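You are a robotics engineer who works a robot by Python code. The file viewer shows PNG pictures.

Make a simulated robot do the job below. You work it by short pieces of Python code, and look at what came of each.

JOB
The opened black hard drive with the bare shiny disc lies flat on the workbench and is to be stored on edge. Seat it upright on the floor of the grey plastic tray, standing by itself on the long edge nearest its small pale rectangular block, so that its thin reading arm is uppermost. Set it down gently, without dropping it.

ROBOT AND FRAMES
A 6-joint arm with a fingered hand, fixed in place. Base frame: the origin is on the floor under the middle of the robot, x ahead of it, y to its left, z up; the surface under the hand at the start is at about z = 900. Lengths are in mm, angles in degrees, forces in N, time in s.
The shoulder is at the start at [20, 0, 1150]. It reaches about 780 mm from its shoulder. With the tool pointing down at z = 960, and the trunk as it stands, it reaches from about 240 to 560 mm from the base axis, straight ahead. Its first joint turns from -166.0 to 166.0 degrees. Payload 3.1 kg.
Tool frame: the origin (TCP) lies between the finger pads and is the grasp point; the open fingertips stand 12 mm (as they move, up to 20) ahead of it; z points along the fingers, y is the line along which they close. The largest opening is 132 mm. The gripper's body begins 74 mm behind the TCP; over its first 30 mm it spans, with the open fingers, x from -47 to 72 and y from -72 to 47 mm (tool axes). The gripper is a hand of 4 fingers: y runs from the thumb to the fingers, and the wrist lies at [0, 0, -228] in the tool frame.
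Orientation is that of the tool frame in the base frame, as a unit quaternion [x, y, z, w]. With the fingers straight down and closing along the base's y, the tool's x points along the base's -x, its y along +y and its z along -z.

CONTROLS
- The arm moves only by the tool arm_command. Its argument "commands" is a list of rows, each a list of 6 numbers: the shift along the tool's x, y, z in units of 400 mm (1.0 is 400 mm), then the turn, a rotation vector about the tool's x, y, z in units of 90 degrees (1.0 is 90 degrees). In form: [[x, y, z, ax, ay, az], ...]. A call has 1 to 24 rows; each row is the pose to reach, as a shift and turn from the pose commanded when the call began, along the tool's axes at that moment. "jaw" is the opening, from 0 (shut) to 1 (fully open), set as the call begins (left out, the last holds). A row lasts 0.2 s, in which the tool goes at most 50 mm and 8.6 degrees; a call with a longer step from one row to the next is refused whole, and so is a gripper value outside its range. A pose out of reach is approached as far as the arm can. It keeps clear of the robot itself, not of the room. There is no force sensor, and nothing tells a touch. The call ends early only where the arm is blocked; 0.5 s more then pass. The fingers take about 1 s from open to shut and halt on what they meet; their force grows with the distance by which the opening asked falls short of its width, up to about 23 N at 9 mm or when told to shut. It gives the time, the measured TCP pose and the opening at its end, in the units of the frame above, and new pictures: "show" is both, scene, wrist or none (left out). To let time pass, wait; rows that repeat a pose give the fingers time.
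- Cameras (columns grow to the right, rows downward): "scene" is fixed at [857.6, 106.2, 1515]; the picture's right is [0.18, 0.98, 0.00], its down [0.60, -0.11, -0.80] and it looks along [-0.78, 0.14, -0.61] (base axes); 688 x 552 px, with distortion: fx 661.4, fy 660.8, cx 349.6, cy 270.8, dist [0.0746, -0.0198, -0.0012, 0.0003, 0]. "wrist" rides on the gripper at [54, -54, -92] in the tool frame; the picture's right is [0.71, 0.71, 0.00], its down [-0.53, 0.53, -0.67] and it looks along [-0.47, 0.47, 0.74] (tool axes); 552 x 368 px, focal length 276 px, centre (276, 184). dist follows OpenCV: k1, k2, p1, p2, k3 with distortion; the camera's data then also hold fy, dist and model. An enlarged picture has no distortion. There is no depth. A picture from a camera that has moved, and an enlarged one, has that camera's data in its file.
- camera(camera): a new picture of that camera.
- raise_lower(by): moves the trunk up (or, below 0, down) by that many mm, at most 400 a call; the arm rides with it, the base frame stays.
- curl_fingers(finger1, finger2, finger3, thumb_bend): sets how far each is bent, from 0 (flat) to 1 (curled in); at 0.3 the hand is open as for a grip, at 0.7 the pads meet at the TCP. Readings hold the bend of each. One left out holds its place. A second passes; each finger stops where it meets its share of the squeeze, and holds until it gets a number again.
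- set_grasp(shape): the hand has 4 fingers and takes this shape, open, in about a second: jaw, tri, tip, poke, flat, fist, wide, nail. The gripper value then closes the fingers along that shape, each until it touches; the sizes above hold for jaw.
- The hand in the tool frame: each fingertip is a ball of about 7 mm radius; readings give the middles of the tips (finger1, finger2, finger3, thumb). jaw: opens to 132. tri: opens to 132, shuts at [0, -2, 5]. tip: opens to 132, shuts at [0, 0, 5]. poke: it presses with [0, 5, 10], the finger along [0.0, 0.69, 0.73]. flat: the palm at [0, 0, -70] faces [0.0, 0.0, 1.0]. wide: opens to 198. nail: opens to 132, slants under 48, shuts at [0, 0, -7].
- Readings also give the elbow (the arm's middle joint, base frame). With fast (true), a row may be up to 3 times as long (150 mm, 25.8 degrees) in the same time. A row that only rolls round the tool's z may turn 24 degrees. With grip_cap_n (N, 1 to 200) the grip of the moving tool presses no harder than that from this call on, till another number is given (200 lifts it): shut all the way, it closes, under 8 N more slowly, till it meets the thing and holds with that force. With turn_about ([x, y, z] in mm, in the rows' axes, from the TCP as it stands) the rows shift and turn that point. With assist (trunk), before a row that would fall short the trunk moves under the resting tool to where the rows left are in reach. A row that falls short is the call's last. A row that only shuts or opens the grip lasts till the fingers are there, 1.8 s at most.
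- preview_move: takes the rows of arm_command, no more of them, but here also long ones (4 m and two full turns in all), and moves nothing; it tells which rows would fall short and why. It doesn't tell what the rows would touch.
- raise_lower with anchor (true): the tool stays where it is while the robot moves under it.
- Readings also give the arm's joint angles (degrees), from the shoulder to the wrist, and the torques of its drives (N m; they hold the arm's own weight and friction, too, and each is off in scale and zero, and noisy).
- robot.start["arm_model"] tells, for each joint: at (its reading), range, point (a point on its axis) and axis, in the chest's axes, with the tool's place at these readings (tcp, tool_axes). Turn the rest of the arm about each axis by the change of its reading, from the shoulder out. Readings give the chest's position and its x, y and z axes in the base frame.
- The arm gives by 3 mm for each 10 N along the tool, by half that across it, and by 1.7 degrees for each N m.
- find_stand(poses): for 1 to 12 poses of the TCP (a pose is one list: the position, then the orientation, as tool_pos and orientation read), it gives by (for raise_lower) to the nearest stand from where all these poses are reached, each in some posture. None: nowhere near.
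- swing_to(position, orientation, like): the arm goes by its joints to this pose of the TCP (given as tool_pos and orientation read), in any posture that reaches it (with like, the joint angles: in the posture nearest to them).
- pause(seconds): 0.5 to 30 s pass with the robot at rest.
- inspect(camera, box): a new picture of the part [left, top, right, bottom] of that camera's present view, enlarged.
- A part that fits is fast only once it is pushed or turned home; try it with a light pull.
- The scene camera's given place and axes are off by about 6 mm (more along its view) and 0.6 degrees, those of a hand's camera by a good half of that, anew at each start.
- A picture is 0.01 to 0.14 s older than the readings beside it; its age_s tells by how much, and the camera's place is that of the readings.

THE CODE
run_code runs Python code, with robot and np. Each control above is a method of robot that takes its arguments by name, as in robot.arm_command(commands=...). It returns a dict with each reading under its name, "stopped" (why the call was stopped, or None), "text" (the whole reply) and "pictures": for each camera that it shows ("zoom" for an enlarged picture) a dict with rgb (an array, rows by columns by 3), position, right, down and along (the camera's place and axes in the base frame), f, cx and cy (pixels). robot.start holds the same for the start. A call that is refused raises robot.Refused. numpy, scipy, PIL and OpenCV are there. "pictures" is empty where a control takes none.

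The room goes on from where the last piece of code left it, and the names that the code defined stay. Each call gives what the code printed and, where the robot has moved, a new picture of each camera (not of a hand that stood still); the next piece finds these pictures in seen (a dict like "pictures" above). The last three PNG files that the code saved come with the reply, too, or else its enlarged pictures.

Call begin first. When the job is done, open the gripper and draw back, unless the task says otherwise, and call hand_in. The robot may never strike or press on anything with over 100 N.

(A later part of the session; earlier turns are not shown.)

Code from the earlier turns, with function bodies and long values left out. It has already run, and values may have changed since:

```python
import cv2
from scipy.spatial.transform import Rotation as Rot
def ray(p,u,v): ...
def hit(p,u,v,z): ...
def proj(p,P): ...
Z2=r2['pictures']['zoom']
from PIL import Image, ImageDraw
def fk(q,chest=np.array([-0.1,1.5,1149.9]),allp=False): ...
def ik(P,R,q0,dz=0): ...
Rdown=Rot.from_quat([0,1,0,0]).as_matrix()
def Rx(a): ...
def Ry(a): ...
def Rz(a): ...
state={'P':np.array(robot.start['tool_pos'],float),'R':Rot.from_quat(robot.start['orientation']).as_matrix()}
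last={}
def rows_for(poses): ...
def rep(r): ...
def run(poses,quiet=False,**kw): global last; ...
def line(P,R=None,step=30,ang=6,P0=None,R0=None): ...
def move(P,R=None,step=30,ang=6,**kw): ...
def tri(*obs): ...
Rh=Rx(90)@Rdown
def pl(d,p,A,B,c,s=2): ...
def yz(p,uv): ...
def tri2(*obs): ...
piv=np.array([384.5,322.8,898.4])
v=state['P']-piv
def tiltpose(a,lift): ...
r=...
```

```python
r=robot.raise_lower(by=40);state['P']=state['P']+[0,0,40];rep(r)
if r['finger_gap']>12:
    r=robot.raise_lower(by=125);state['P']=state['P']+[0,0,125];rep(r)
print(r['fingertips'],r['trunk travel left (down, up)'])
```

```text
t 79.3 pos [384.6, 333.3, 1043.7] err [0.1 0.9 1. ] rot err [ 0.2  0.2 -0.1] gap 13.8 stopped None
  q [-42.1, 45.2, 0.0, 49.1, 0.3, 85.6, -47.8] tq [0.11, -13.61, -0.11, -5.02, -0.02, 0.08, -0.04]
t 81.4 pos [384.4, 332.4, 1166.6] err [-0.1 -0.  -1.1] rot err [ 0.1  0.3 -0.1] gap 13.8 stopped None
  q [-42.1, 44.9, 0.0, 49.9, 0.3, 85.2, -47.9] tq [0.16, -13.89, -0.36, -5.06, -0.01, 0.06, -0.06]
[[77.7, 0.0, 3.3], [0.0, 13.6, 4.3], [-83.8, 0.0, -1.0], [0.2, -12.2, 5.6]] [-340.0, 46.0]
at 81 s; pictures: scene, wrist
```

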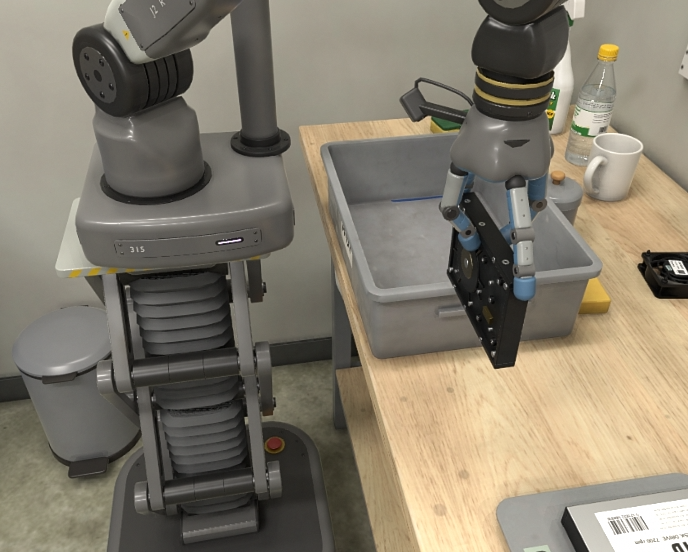

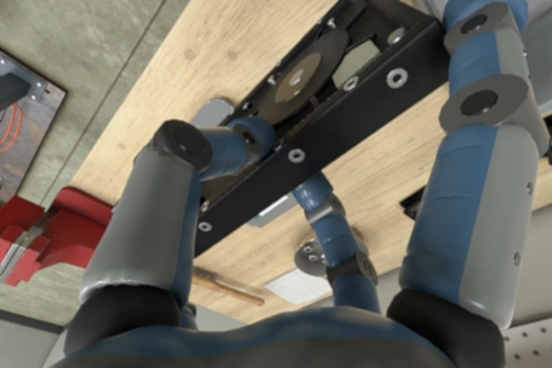

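```python
def smooth(P,R=None,n=20):
    P0,R0=state['P'].copy(),state['R'];P=np.array(P,float);R=R0 if R is None else R
    rv=Rot.from_matrix(R@R0.T).as_rotvec()
    return [(P0+(P-P0)*s,Rot.from_rotvec(rv*s).as_matrix()@R0) for s in (1-np.cos(np.pi*np.arange(1,n+1)/n))/2]
r=run(smooth([30,392,1167],Rdown,24));print(r['fingertips'])
T2=robot.inspect(camera='scene',box=[340,90,560,290])['pictures']['zoom']
```

```text
t 87.1 pos [30.3, 391.6, 1168.0] err [ 0.3 -0.4  1. ] rot err [0.  0.1 0. ] gap 13.7 stopped None
  q [-88.5, 19.8, 0.0, 91.1, 0.0, 68.9, -1.4] tq [0.33, -9.02, -0.2, -4.63, 0.0, -0.02, -0.08]
[[77.7, 0.0, 3.3], [0.0, 13.6, 4.3], [-83.8, 0.0, -1.0], [0.2, -12.2, 5.6]]
at 87 s; pictures: scene, wrist, 105_zoom.png
```

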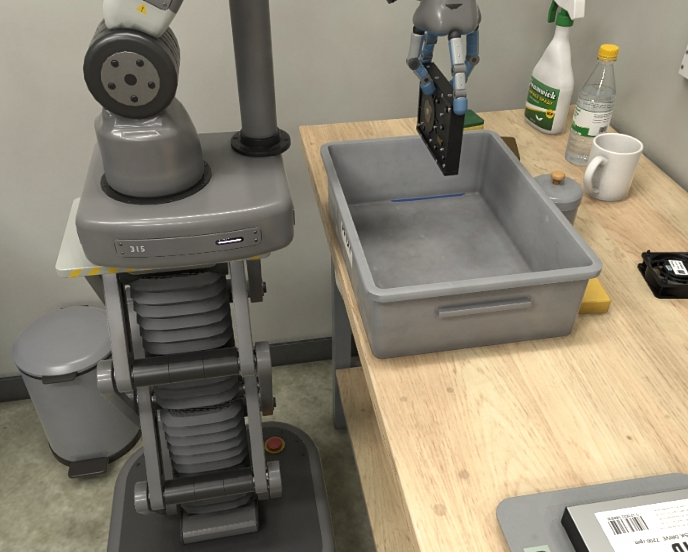

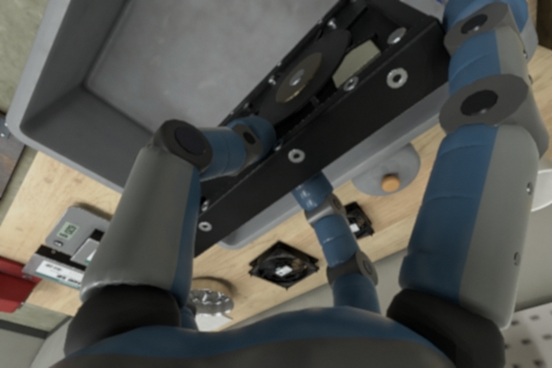

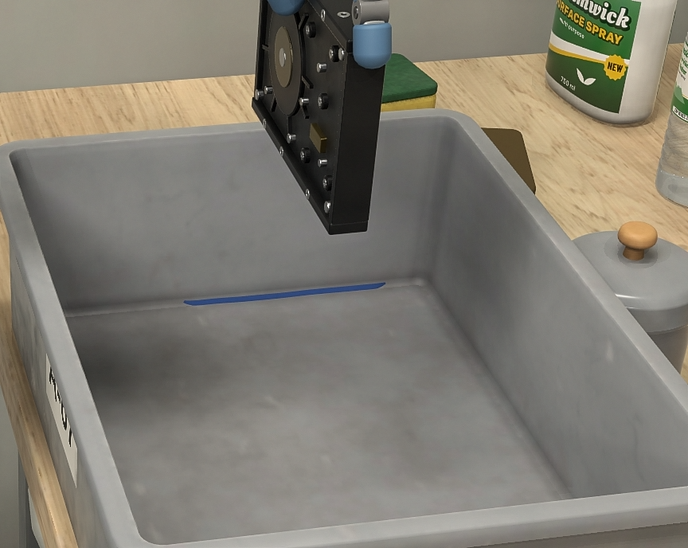

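```python
F1=robot.camera(camera='wrist')['pictures']['wrist']
r=run(smooth([30,392,1090],Rdown,8))
F2=robot.camera(camera='wrist')['pictures']['wrist']
r=run(smooth([30,392,1020],Rdown,9));print(r['fingertips'])
F3=robot.camera(camera='wrist')['pictures']['wrist']
T3=robot.inspect(camera='scene',box=[370,150,510,290])['pictures']['zoom']
```

```text
t 89.2 pos [30.4, 392.8, 1090.5] err [0.4 0.8 0.5] rot err [0.  0.1 0. ] gap 13.9 stopped None
  q [-88.6, 25.5, 0.0, 99.8, 0.0, 54.5, -1.4] tq [-0.1, -9.55, -0.31, -3.97, 0.0, -0.06, -0.09]
t 91.5 pos [30.4, 389.9, 1020.7] err [ 0.4 -2.1  0.7] rot err [0.  0.1 0. ] gap 13.9 stopped None
  q [-88.5, 33.5, 0.0, 103.7, 0.0, 42.6, -1.4] tq [0.16, -10.05, -0.01, -3.66, -0.02, 0.11, -0.07]
[[77.5, 0.6, 2.4], [0.0, 13.6, 4.3], [-83.8, 0.0, -1.0], [0.2, -12.2, 5.6]]
at 91 s; pictures: scene, wrist, 112_zoom.png
```

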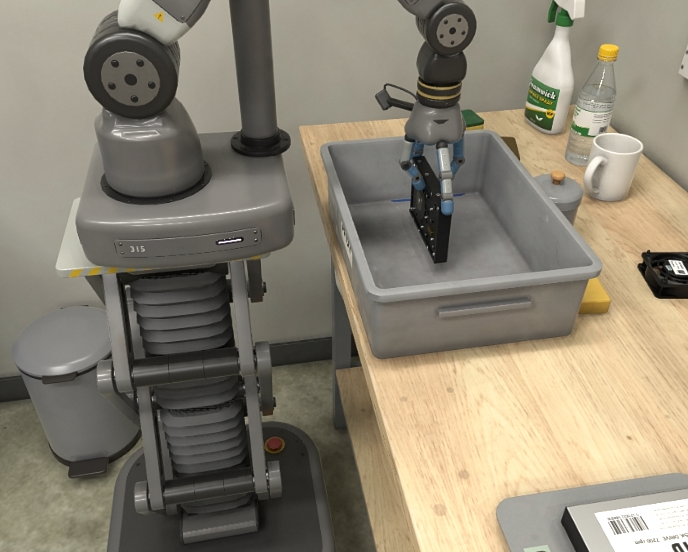

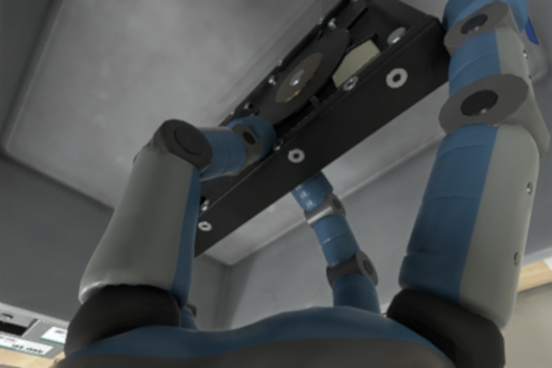

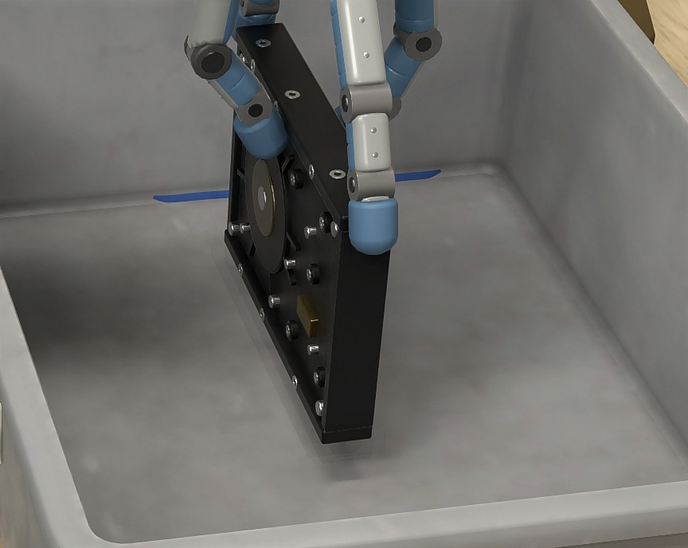

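```python
def warp(src,dst,z,box):
    u,v=np.meshgrid(np.arange(box[0],box[2]),np.arange(box[1],box[3]))
    d=dst['along']+((u-dst['cx'])/dst['f'])[...,None]*dst['right']+((v-dst['cy'])/dst['f'])[...,None]*dst['down']
    P=dst['position']+d*((z-dst['position'][2])/d[...,2])[...,None]-src['position']
    a=P@src['along'];g=src['rgb'].astype(np.float32).mean(2)
    g=cv2.GaussianBlur(g,(0,0),1)-cv2.GaussianBlur(g,(0,0),5)
    return cv2.remap(g,(src['cx']+src['f']*(P@src['right'])/a).astype('f'),(src['cy']+src['f']*(P@src['down'])/a).astype('f'),cv2.INTER_LINEAR)
for src in (F1,F2):
  for box in ((50,30,140,110),(80,10,180,70),(20,90,110,150)):
    ref=warp(F3,F3,900,box);sc_=[(np.corrcoef(ref.ravel(),warp(src,F3,z,box).ravel())[0,1],z) for z in np.arange(880,930,1.)]
    print(box,max(sc_))
# plumb check
P=np.array(last['tool_pos'])
im=Image.fromarray(T3['rgb']);d=ImageDraw.Draw(im)
o2=proj(T3,P+[72.3,-9.6,5.2]);print(o2)
sh=np.array([-2,-12,0])
for y in (-9.6,9.6):
    pl(d,T3,P+sh+[72.3,y,5.2],P+sh+[72.3,y,-96.3],'lime',1)
pl(d,T3,P+sh+[72.3,-9.6,-96.3],P+sh+[-74.7,-9.6,-96.3],'lime',1)
pl(d,T3,P+sh+[72.3,-9.6,5.2],P+sh+[-74.7,-9.6,5.2],'lime',1)
pl(d,T3,P+sh+[72.3,-9.6,-96.3],P+sh+[72.3,9.6,-96.3],'lime',1)
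im.save('t3.png')
```

```text
(50, 30, 140, 110) (np.float64(0.6592953104313113), np.float64(907.0))
(80, 10, 180, 70) (np.float64(0.6375505447546185), np.float64(906.0))
(20, 90, 110, 150) (np.float64(0.6804093519951938), np.float64(910.0))
(50, 30, 140, 110) (np.float64(0.6964643252024673), np.float64(918.0))
(80, 10, 180, 70) (np.float64(0.7153457392460768), np.float64(914.0))
(20, 90, 110, 150) (np.float64(0.6960580757978331), np.float64(919.0))
[367.8 218.9]
at 91 s; pictures: t3.png
```

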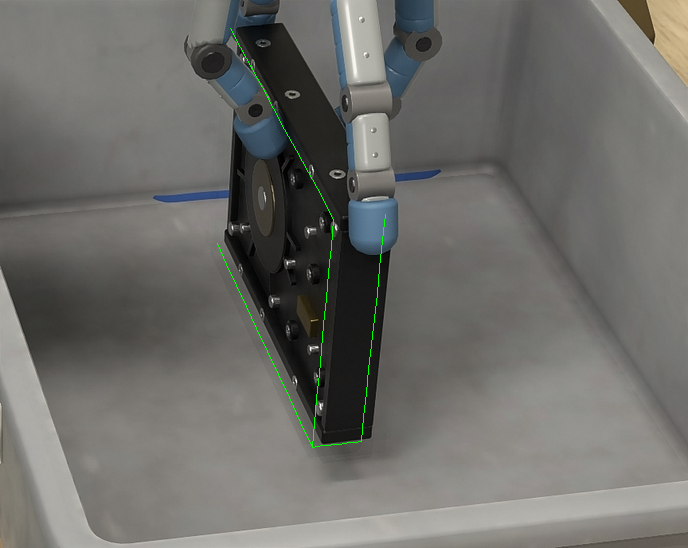

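```python
def corr(p,e):
    q=dict(p);q['position']=p['position']-np.array(e);return q
G1,G2,G3=corr(F1,[.3,-.4,1]),corr(F2,[.4,.8,.5]),corr(F3,[.4,-2.1,.7])
for src in (G1,G2):
  for box in ((50,30,140,110),(80,10,180,70),(20,90,110,150)):
    ref=warp(G3,G3,900,box);sc_=[(round(float(np.corrcoef(ref.ravel(),warp(src,G3,z,box).ravel())[0,1]),2),float(z)) for z in np.arange(880,930,1.)]
    sc2=[(np.corrcoef(ref.ravel(),warp(src,G3,z,box).ravel())[0,1],z) for z in np.arange(880,930,.5)]
    print(box,max(sc2))
def gray(p): return p['rgb'].astype(np.float32).mean(2)
def shift(a,b,box,m=12):
    t=gray(a)[box[1]:box[3],box[0]:box[2]];s=gray(b)[box[1]-m:box[3]+m,box[0]-m:box[2]+m]
    c=cv2.matchTemplate(s,t,cv2.TM_CCOEFF_NORMED);j,i=np.unravel_index(c.argmax(),c.shape)
    f=lambda l,c0,r_:0.5*(l-r_)/(l-2*c0+r_)
    dx=f(c[j,i-1],c[j,i],c[j,i+1]) if 0<i<2*m else 0;dy=f(c[j-1,i],c[j,i],c[j+1,i]) if 0<j<2*m else 0
    return np.round([i-m+dx,j-m+dy],2)
def look():
    return robot.inspect(camera='scene',box=[385,160,495,280])['pictures']['zoom'],robot.camera(camera='wrist')['pictures']['wrist']
r=move([30,392,1012],step=3)
L0,Lw0=look()
Image.fromarray(L0['rgb']).save('L0.png')
```

```text
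(50, 30, 140, 110) (np.float64(0.7775325314051641), np.float64(902.5))
(80, 10, 180, 70) (np.float64(0.6925209423879838), np.float64(901.5))
(20, 90, 110, 150) (np.float64(0.8855054833944871), np.float64(903.5))
(50, 30, 140, 110) (np.float64(0.755954083787074), np.float64(901.5))
(80, 10, 180, 70) (np.float64(0.7202652574281199), np.float64(902.5))
(20, 90, 110, 150) (np.float64(0.8126799856400159), np.float64(898.0))
t 92.4 pos [30.6, 390.1, 1012.4] err [ 0.6 -1.9  0.4] rot err [0.  0.1 0. ] gap 13.9 stopped None
  q [-88.4, 34.7, 0.0, 103.7, 0.1, 41.4, -1.6] tq [0.16, -10.17, -0.23, -3.73, 0.05, -0.01, -0.09]
at 92 s; pictures: scene, wrist, L0.png
```

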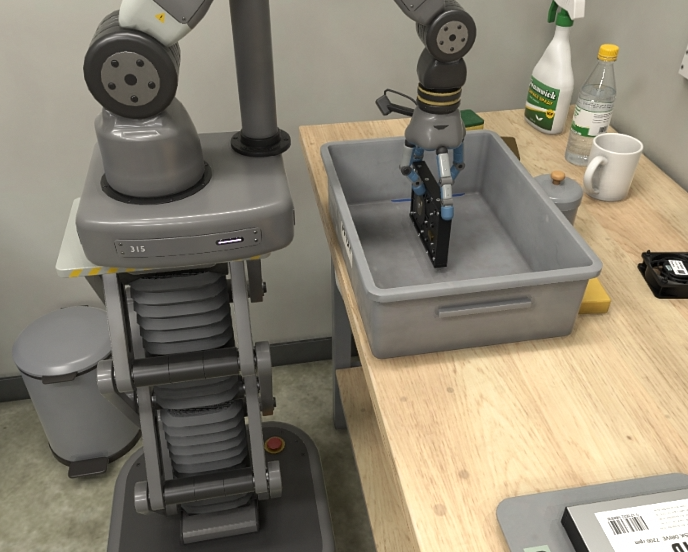

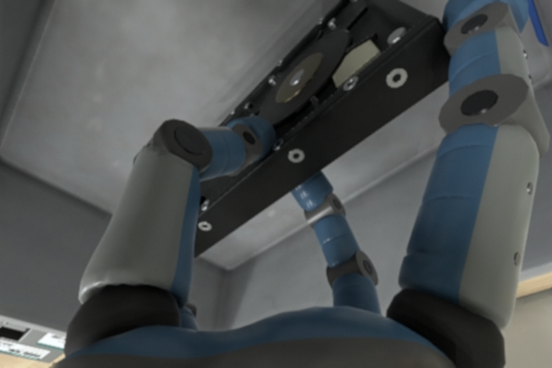

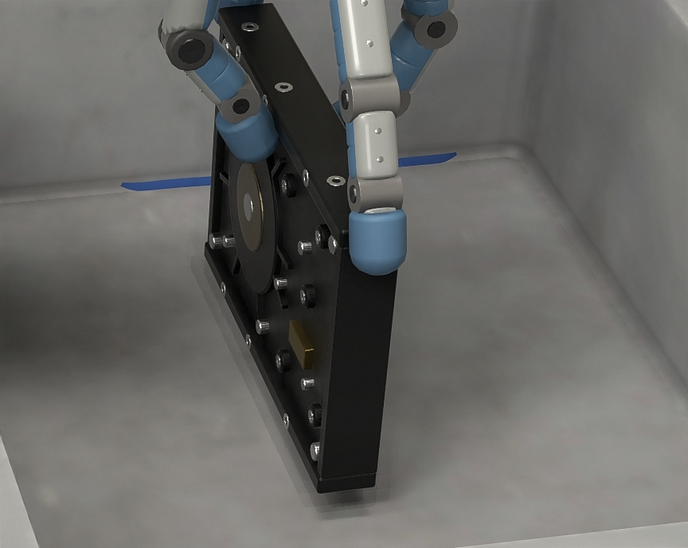

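```python
r=move([30,392,1006],step=2,quiet=True)
La,Lwa=look();print('6mm',shift(L0,La,(275,340,325,440),20))
for z in np.arange(1004.5,995,-1.5):
    r=move([30,392,z],step=1,quiet=True)
    Lb,Lwb=look()
    s1=shift(La,Lb,(275,355,325,455));s2=shift(La,Lb,(205,215,245,300));s3=shift(La,Lb,(345,110,400,230))
    print(z,r['tool_pos'],'near',s1,'far',s2,'finger',s3,'in hand',shift(Lwa,Lwb,(280,40,410,100),5),r['joint torques'][1],r['joint torques'][3],r['finger_gap'])
    La,Lwa=Lb,Lwb
    if z<1002 and s1[1]<1.0 and s2[1]<1.0: break
Image.fromarray(Lb['rgb']).save('L1.png')
```

```text
6mm [-1.7 15.3]
1004.5 [32.2, 391.6, 1004.2] near [0.2 4. ] far [0.3 3.9] finger [0.2 4.8] in hand [-0. -0.] -10.78 -3.59 13.9
1003.0 [29.9, 389.8, 1003.5] near [-2.8  3. ] far [-2.4  3. ] finger [-3.   3.6] in hand [-0. -0.] -10.99 -3.65 13.9
1001.5 [30.2, 391.5, 1002.1] near [0.6 0. ] far [ 0.4 -0.1] finger [0.3 0. ] in hand [0.  0.1] -10.44 -3.92 13.9
at 96 s; pictures: scene, wrist, L1.png
```

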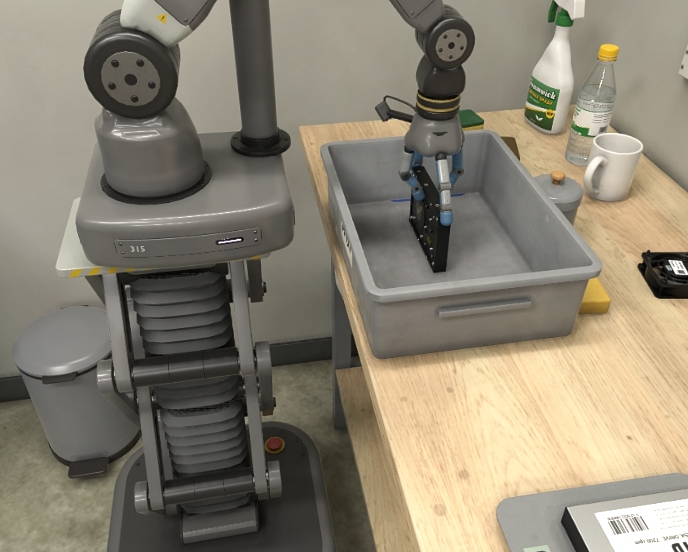

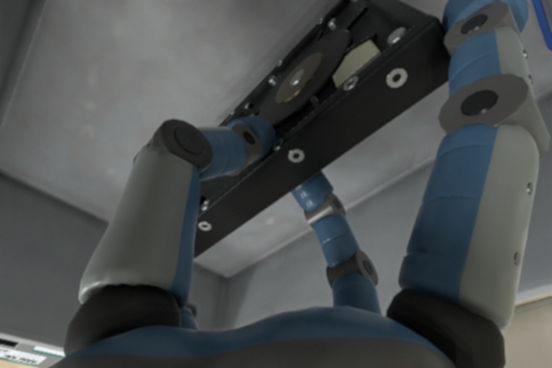

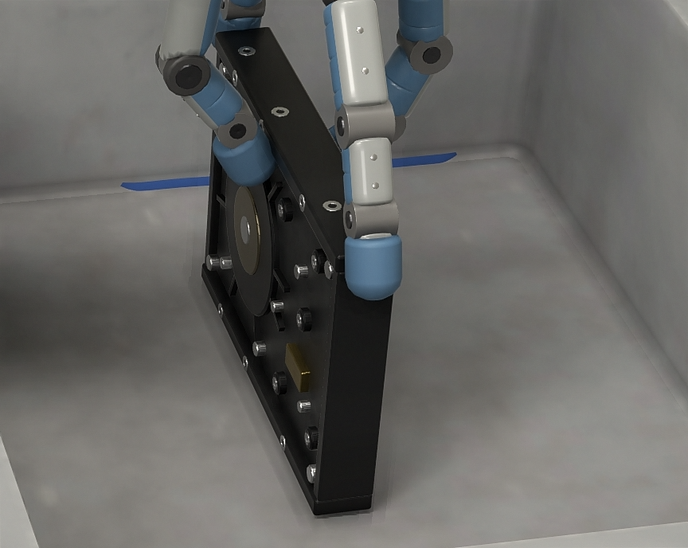

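```python
for z in (1000,998.5,997):
    r=move([30,392,z],step=1,quiet=True)
    Lb,Lwb=look()
    s1=shift(La,Lb,(275,355,325,455));s2=shift(La,Lb,(205,215,245,300));s3=shift(La,Lb,(345,110,400,230))
    print(z,r['tool_pos'],'near',s1,'far',s2,'finger',s3,'in hand',shift(Lwa,Lwb,(280,40,410,100),5),r['joint torques'][1],r['joint torques'][3],r['finger_gap'])
    La,Lwa=Lb,Lwb
    if r['joint torques'][1]>-8.3: break
Image.fromarray(Lb['rgb']).save('L2.png')
```

```text
1000 [29.2, 390.0, 1001.2] near [-1.2  2.4] far [-1.   1.8] finger [-3.5  3.9] in hand [0.5 0.4] -9.93 -2.55 14.0
998.5 [29.1, 390.2, 1000.7] near [-0.   0.4] far [0.  0.8] finger [0.3 0.9] in hand [0.1 0.1] -8.27 -2.57 14.0
at 97 s; pictures: scene, wrist, L2.png
```

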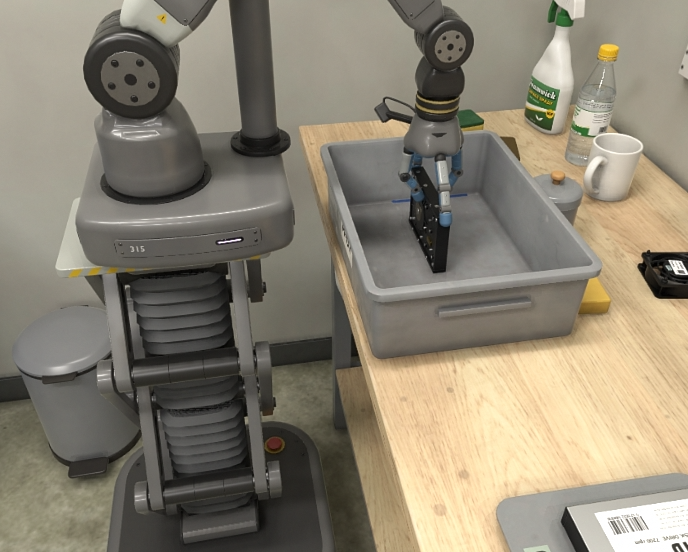

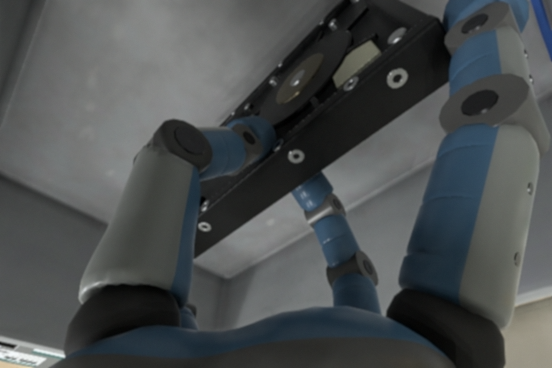

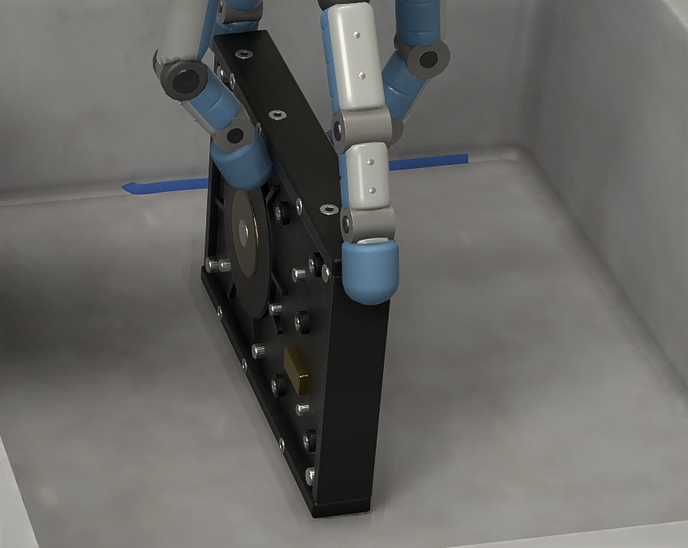

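```python
T4=robot.inspect(camera='scene',box=[300,100,630,380])['pictures']['zoom']
for n,b in dict(FL=(55,70,110,120),FR=(385,50,440,100),NR=(570,295,625,360),NL=(145,350,215,410),footL=(150,470,220,515),footR=(510,420,565,470),handle=(285,395,340,435),mug=(590,70,670,150)).items(): print(n,shift(Z2,T4,b,6))
T5=robot.inspect(camera='scene',box=[380,170,495,230])['pictures']['zoom']
print(last['fingertips'],last['orientation'])
```

```text
FL [-0.   0.9]
FR [-0.9 -0.1]
NR [-0.1 -0.5]
NL [ 0.2 -0.4]
footL [-0.  0.]
footR [-0.1 -0.1]
handle [-0.2 -0.3]
mug [-0.  0.]
[[77.5, 0.6, 2.4], [-0.8, 14.6, 4.3], [-83.8, 0.0, -1.0], [0.2, -12.2, 5.6]] [0.0, 1.0, 0.0, -0.001]
at 97 s; pictures: 138_zoom.png, 139_zoom.png
```

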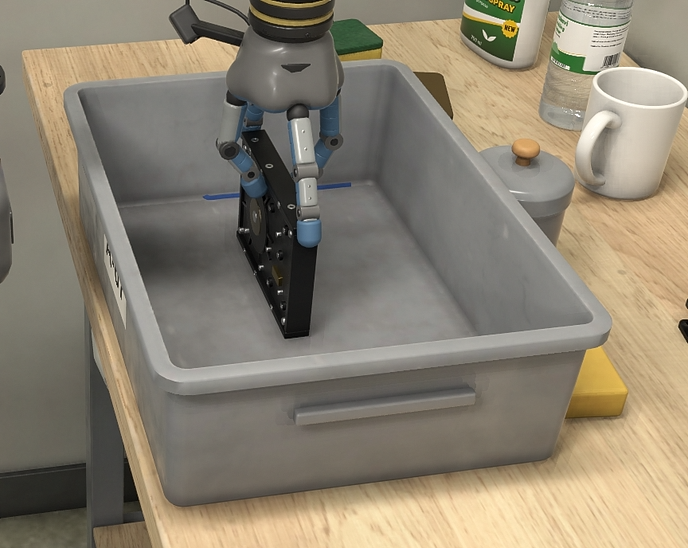

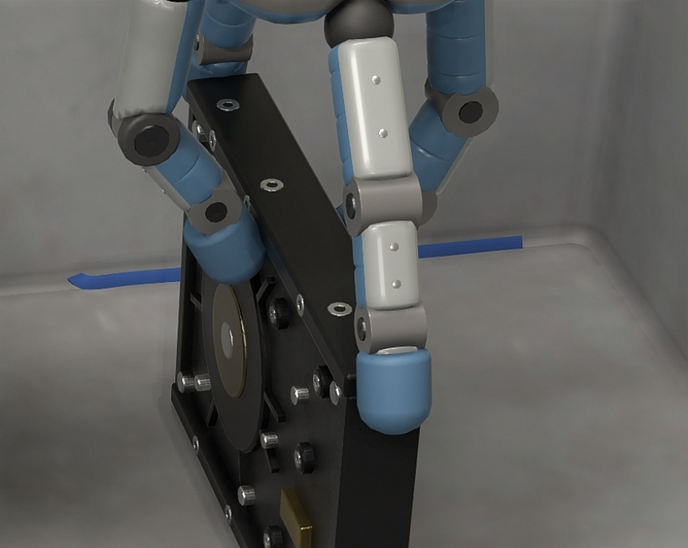

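```python
hold=lambda n,**kw: run([(state['P'],state['R'])]*n,**kw)
r=hold(4,jaw=22/132);print(r['fingertips'])
r=hold(4,jaw=36/132);print(r['fingertips'])
r=hold(4,jaw=65/132);print(r['fingertips'])
Lc,Lwc=look()
print(shift(Lb,Lc,(275,355,325,455)),shift(Lb,Lc,(235,35,300,125)))
Image.fromarray(Lc['rgb']).save('L3.png')
```

```text
t 98.5 pos [28.6, 390.6, 998.5] err [-1.4 -1.4  0. ] rot err [0.  0.1 0. ] gap 20.3 stopped None
  q [-88.7, 36.5, 0.0, 104.0, -0.1, 39.3, -1.2] tq [-0.21, -8.64, -0.14, -2.23, 0.01, 0.12, -0.01]
[[77.5, 0.6, 2.4], [0.3, 16.5, 4.9], [-85.1, -0.2, -2.1], [-0.2, -16.6, 6.2]]
t 99.6 pos [28.6, 390.5, 998.1] err [-1.4 -1.5 -0.4] rot err [0.  0.1 0. ] gap 35.7 stopped None
  q [-88.7, 36.6, 0.0, 104.1, 0.0, 39.2, -1.3] tq [0.07, -9.58, -0.12, -2.7, 0.0, -0.01, -0.03]
[[94.9, -0.2, -9.7], [-0.4, 24.7, 6.0], [-93.2, 0.1, -6.5], [-0.2, -25.1, 5.6]]
t 101.0 pos [28.6, 390.6, 998.1] err [-1.4 -1.4 -0.4] rot err [0.  0.1 0. ] gap 64.2 stopped None
  q [-88.7, 36.6, 0.0, 104.1, 0.0, 39.2, -1.3] tq [0.1, -9.23, -0.15, -2.8, 0.0, 0.01, -0.04]
[[95.9, 0.0, -8.8], [0.3, 38.6, 6.1], [-93.2, 0.1, -6.5], [0.2, -39.3, 5.3]]
[ 0.6 -0.4] [ 5.2 -0.9]
at 101 s; pictures: scene, wrist, L3.png
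```

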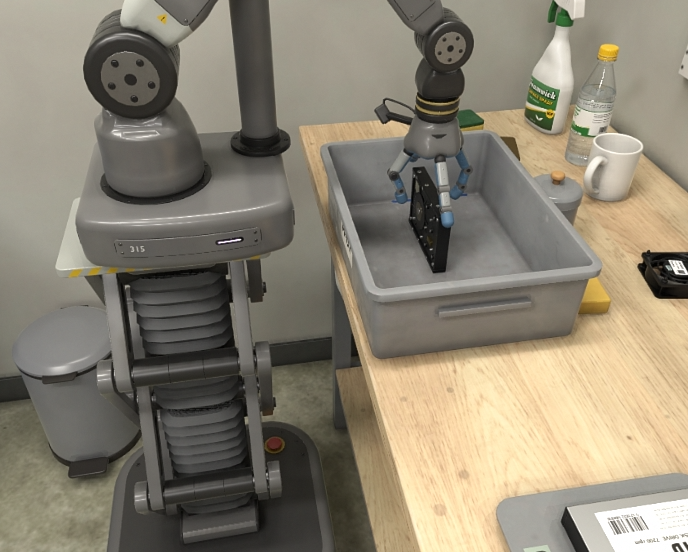

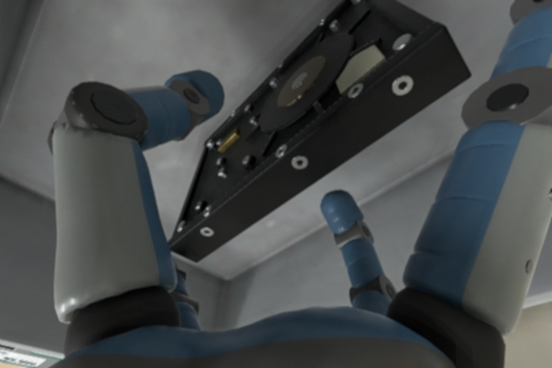

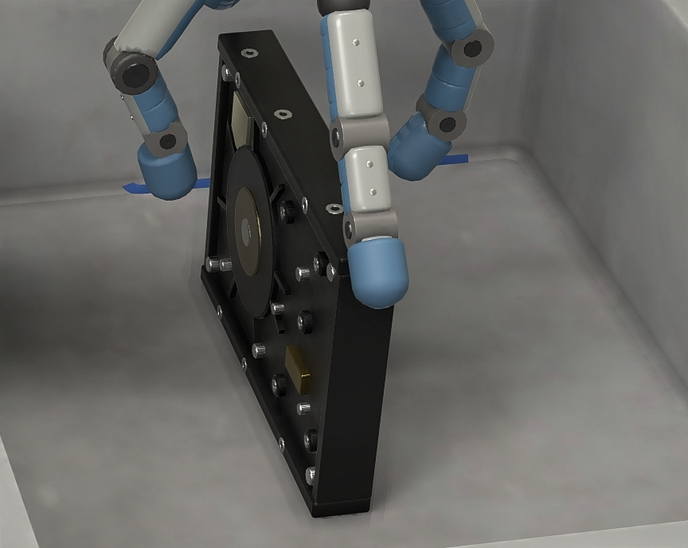

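```python
r=move([30,392,1040],step=7)
r=move([30,392,1130],step=20,jaw=1.0)
r=move([10,450,1130],Rz(-100)@Rdown,step=15,ang=8)
r=robot.pause(seconds=3)
V=robot.inspect(camera='wrist',box=[140,20,420,210])['pictures']['zoom']
Ld,Lwd=look()
print(shift(Lc,Ld,(275,355,325,455)),shift(Lc,Ld,(235,35,300,125)))
```

```text
t 102.6 pos [30.7, 390.2, 1040.5] err [ 0.7 -1.8  0.5] rot err [0.  0.1 0. ] gap 64.2 stopped None
  q [-88.4, 31.0, 0.0, 103.0, 0.0, 45.8, -1.5] tq [0.28, -8.82, -0.26, -3.37, 0.09, 0.05, -0.08]
t 104.1 pos [29.4, 391.1, 1130.9] err [-0.6 -0.9  0.9] rot err [0.  0.1 0. ] gap 132.1 stopped None
  q [-88.6, 21.9, 0.0, 96.0, 0.0, 61.8, -1.3] tq [0.09, -7.4, -0.23, -3.72, 0.05, -0.03, -0.03]
t 107.1 pos [9.0, 448.2, 1130.3] err [-1.  -1.8  0.3] rot err [-0.1 -0.1  0.2] gap 132.1 stopped None
  q [-91.5, 33.9, 0.0, 76.8, -0.2, 69.3, 101.4] tq [0.1, -9.35, 0.02, -3.88, -0.01, -0.12, -0.12]
[-0.  0.] [ 0.1 -0. ]
at 110 s; pictures: scene, wrist, 150_zoom.png, 151_zoom.png
```

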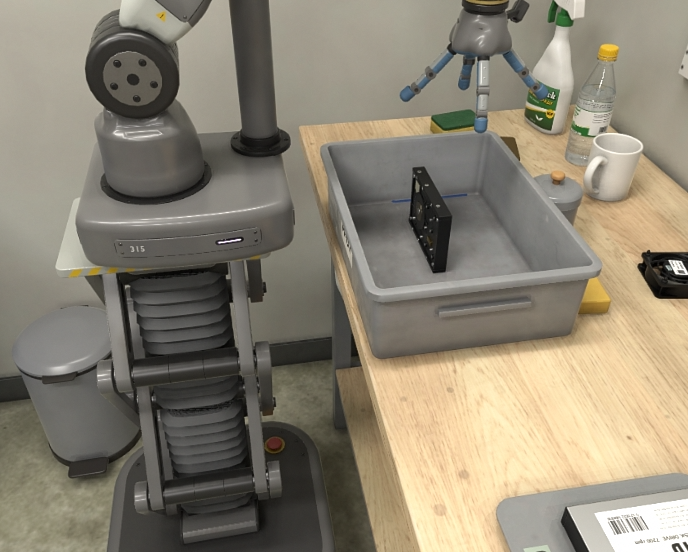

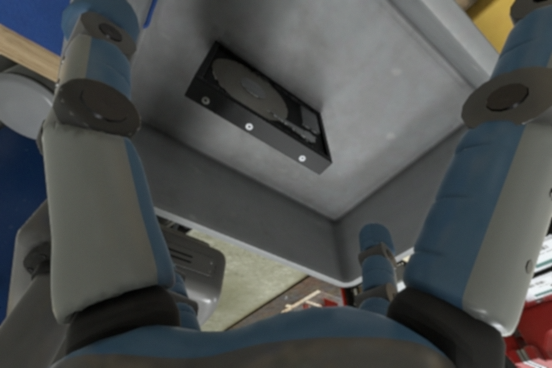

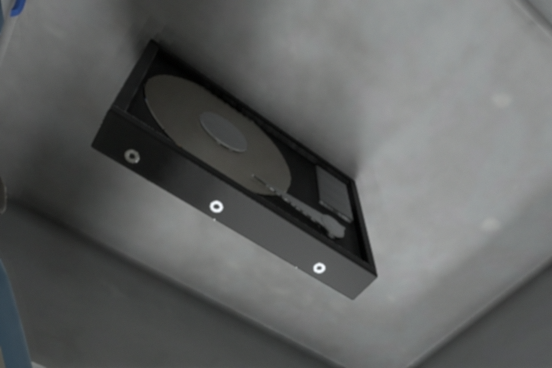

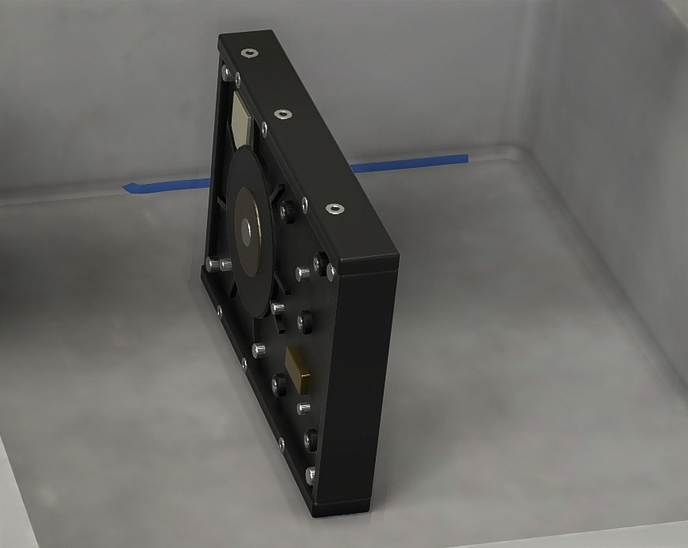

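```python
r=move([0,440,1200],step=20)
r=robot.pause(seconds=3)
Le,_=look()
print(shift(Ld,Le,(275,355,325,455)),shift(Ld,Le,(235,35,300,125)))
```

```text
t 111.2 pos [-1.3, 438.1, 1201.0] err [-1.3 -1.9  1. ] rot err [-0.1 -0.1 -0.2] gap 132.1 stopped None
  q [-92.8, 29.4, 0.0, 69.3, -0.2, 81.3, 103.0] tq [-0.64, -9.93, -0.22, -3.68, 0.02, 0.05, 0.0]
[-0.  0.] [0. 0.]
at 114 s; pictures: scene, wrist, 156_zoom.png
```

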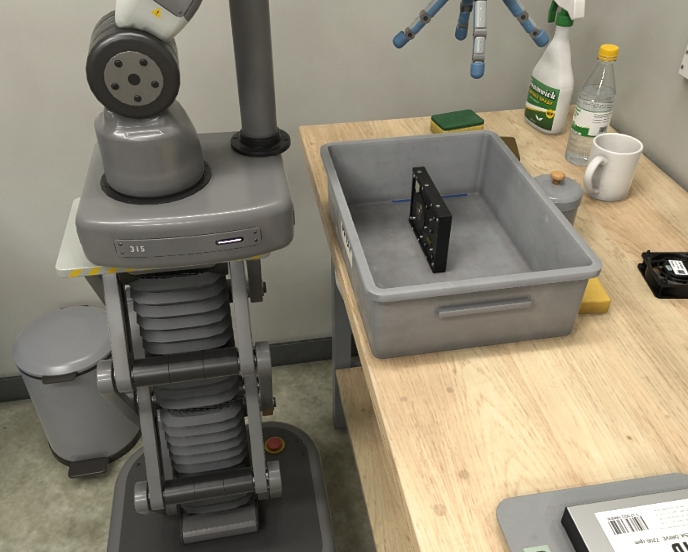

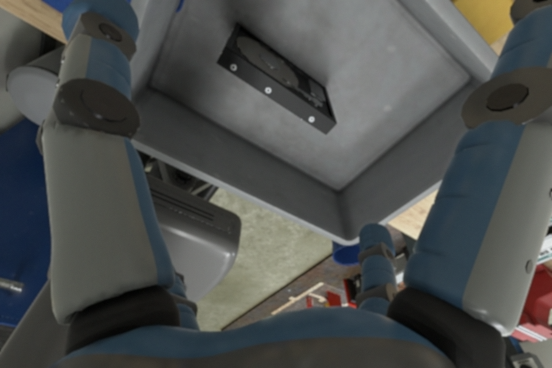

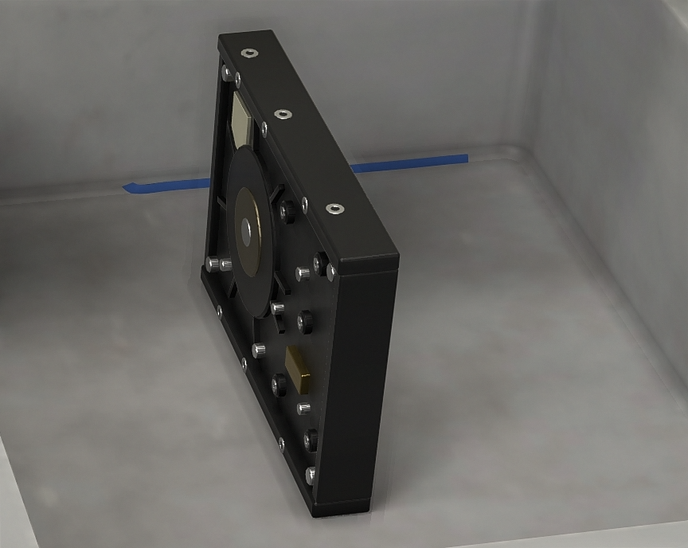

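Request:
hand_in()

```text
Handed in.
```

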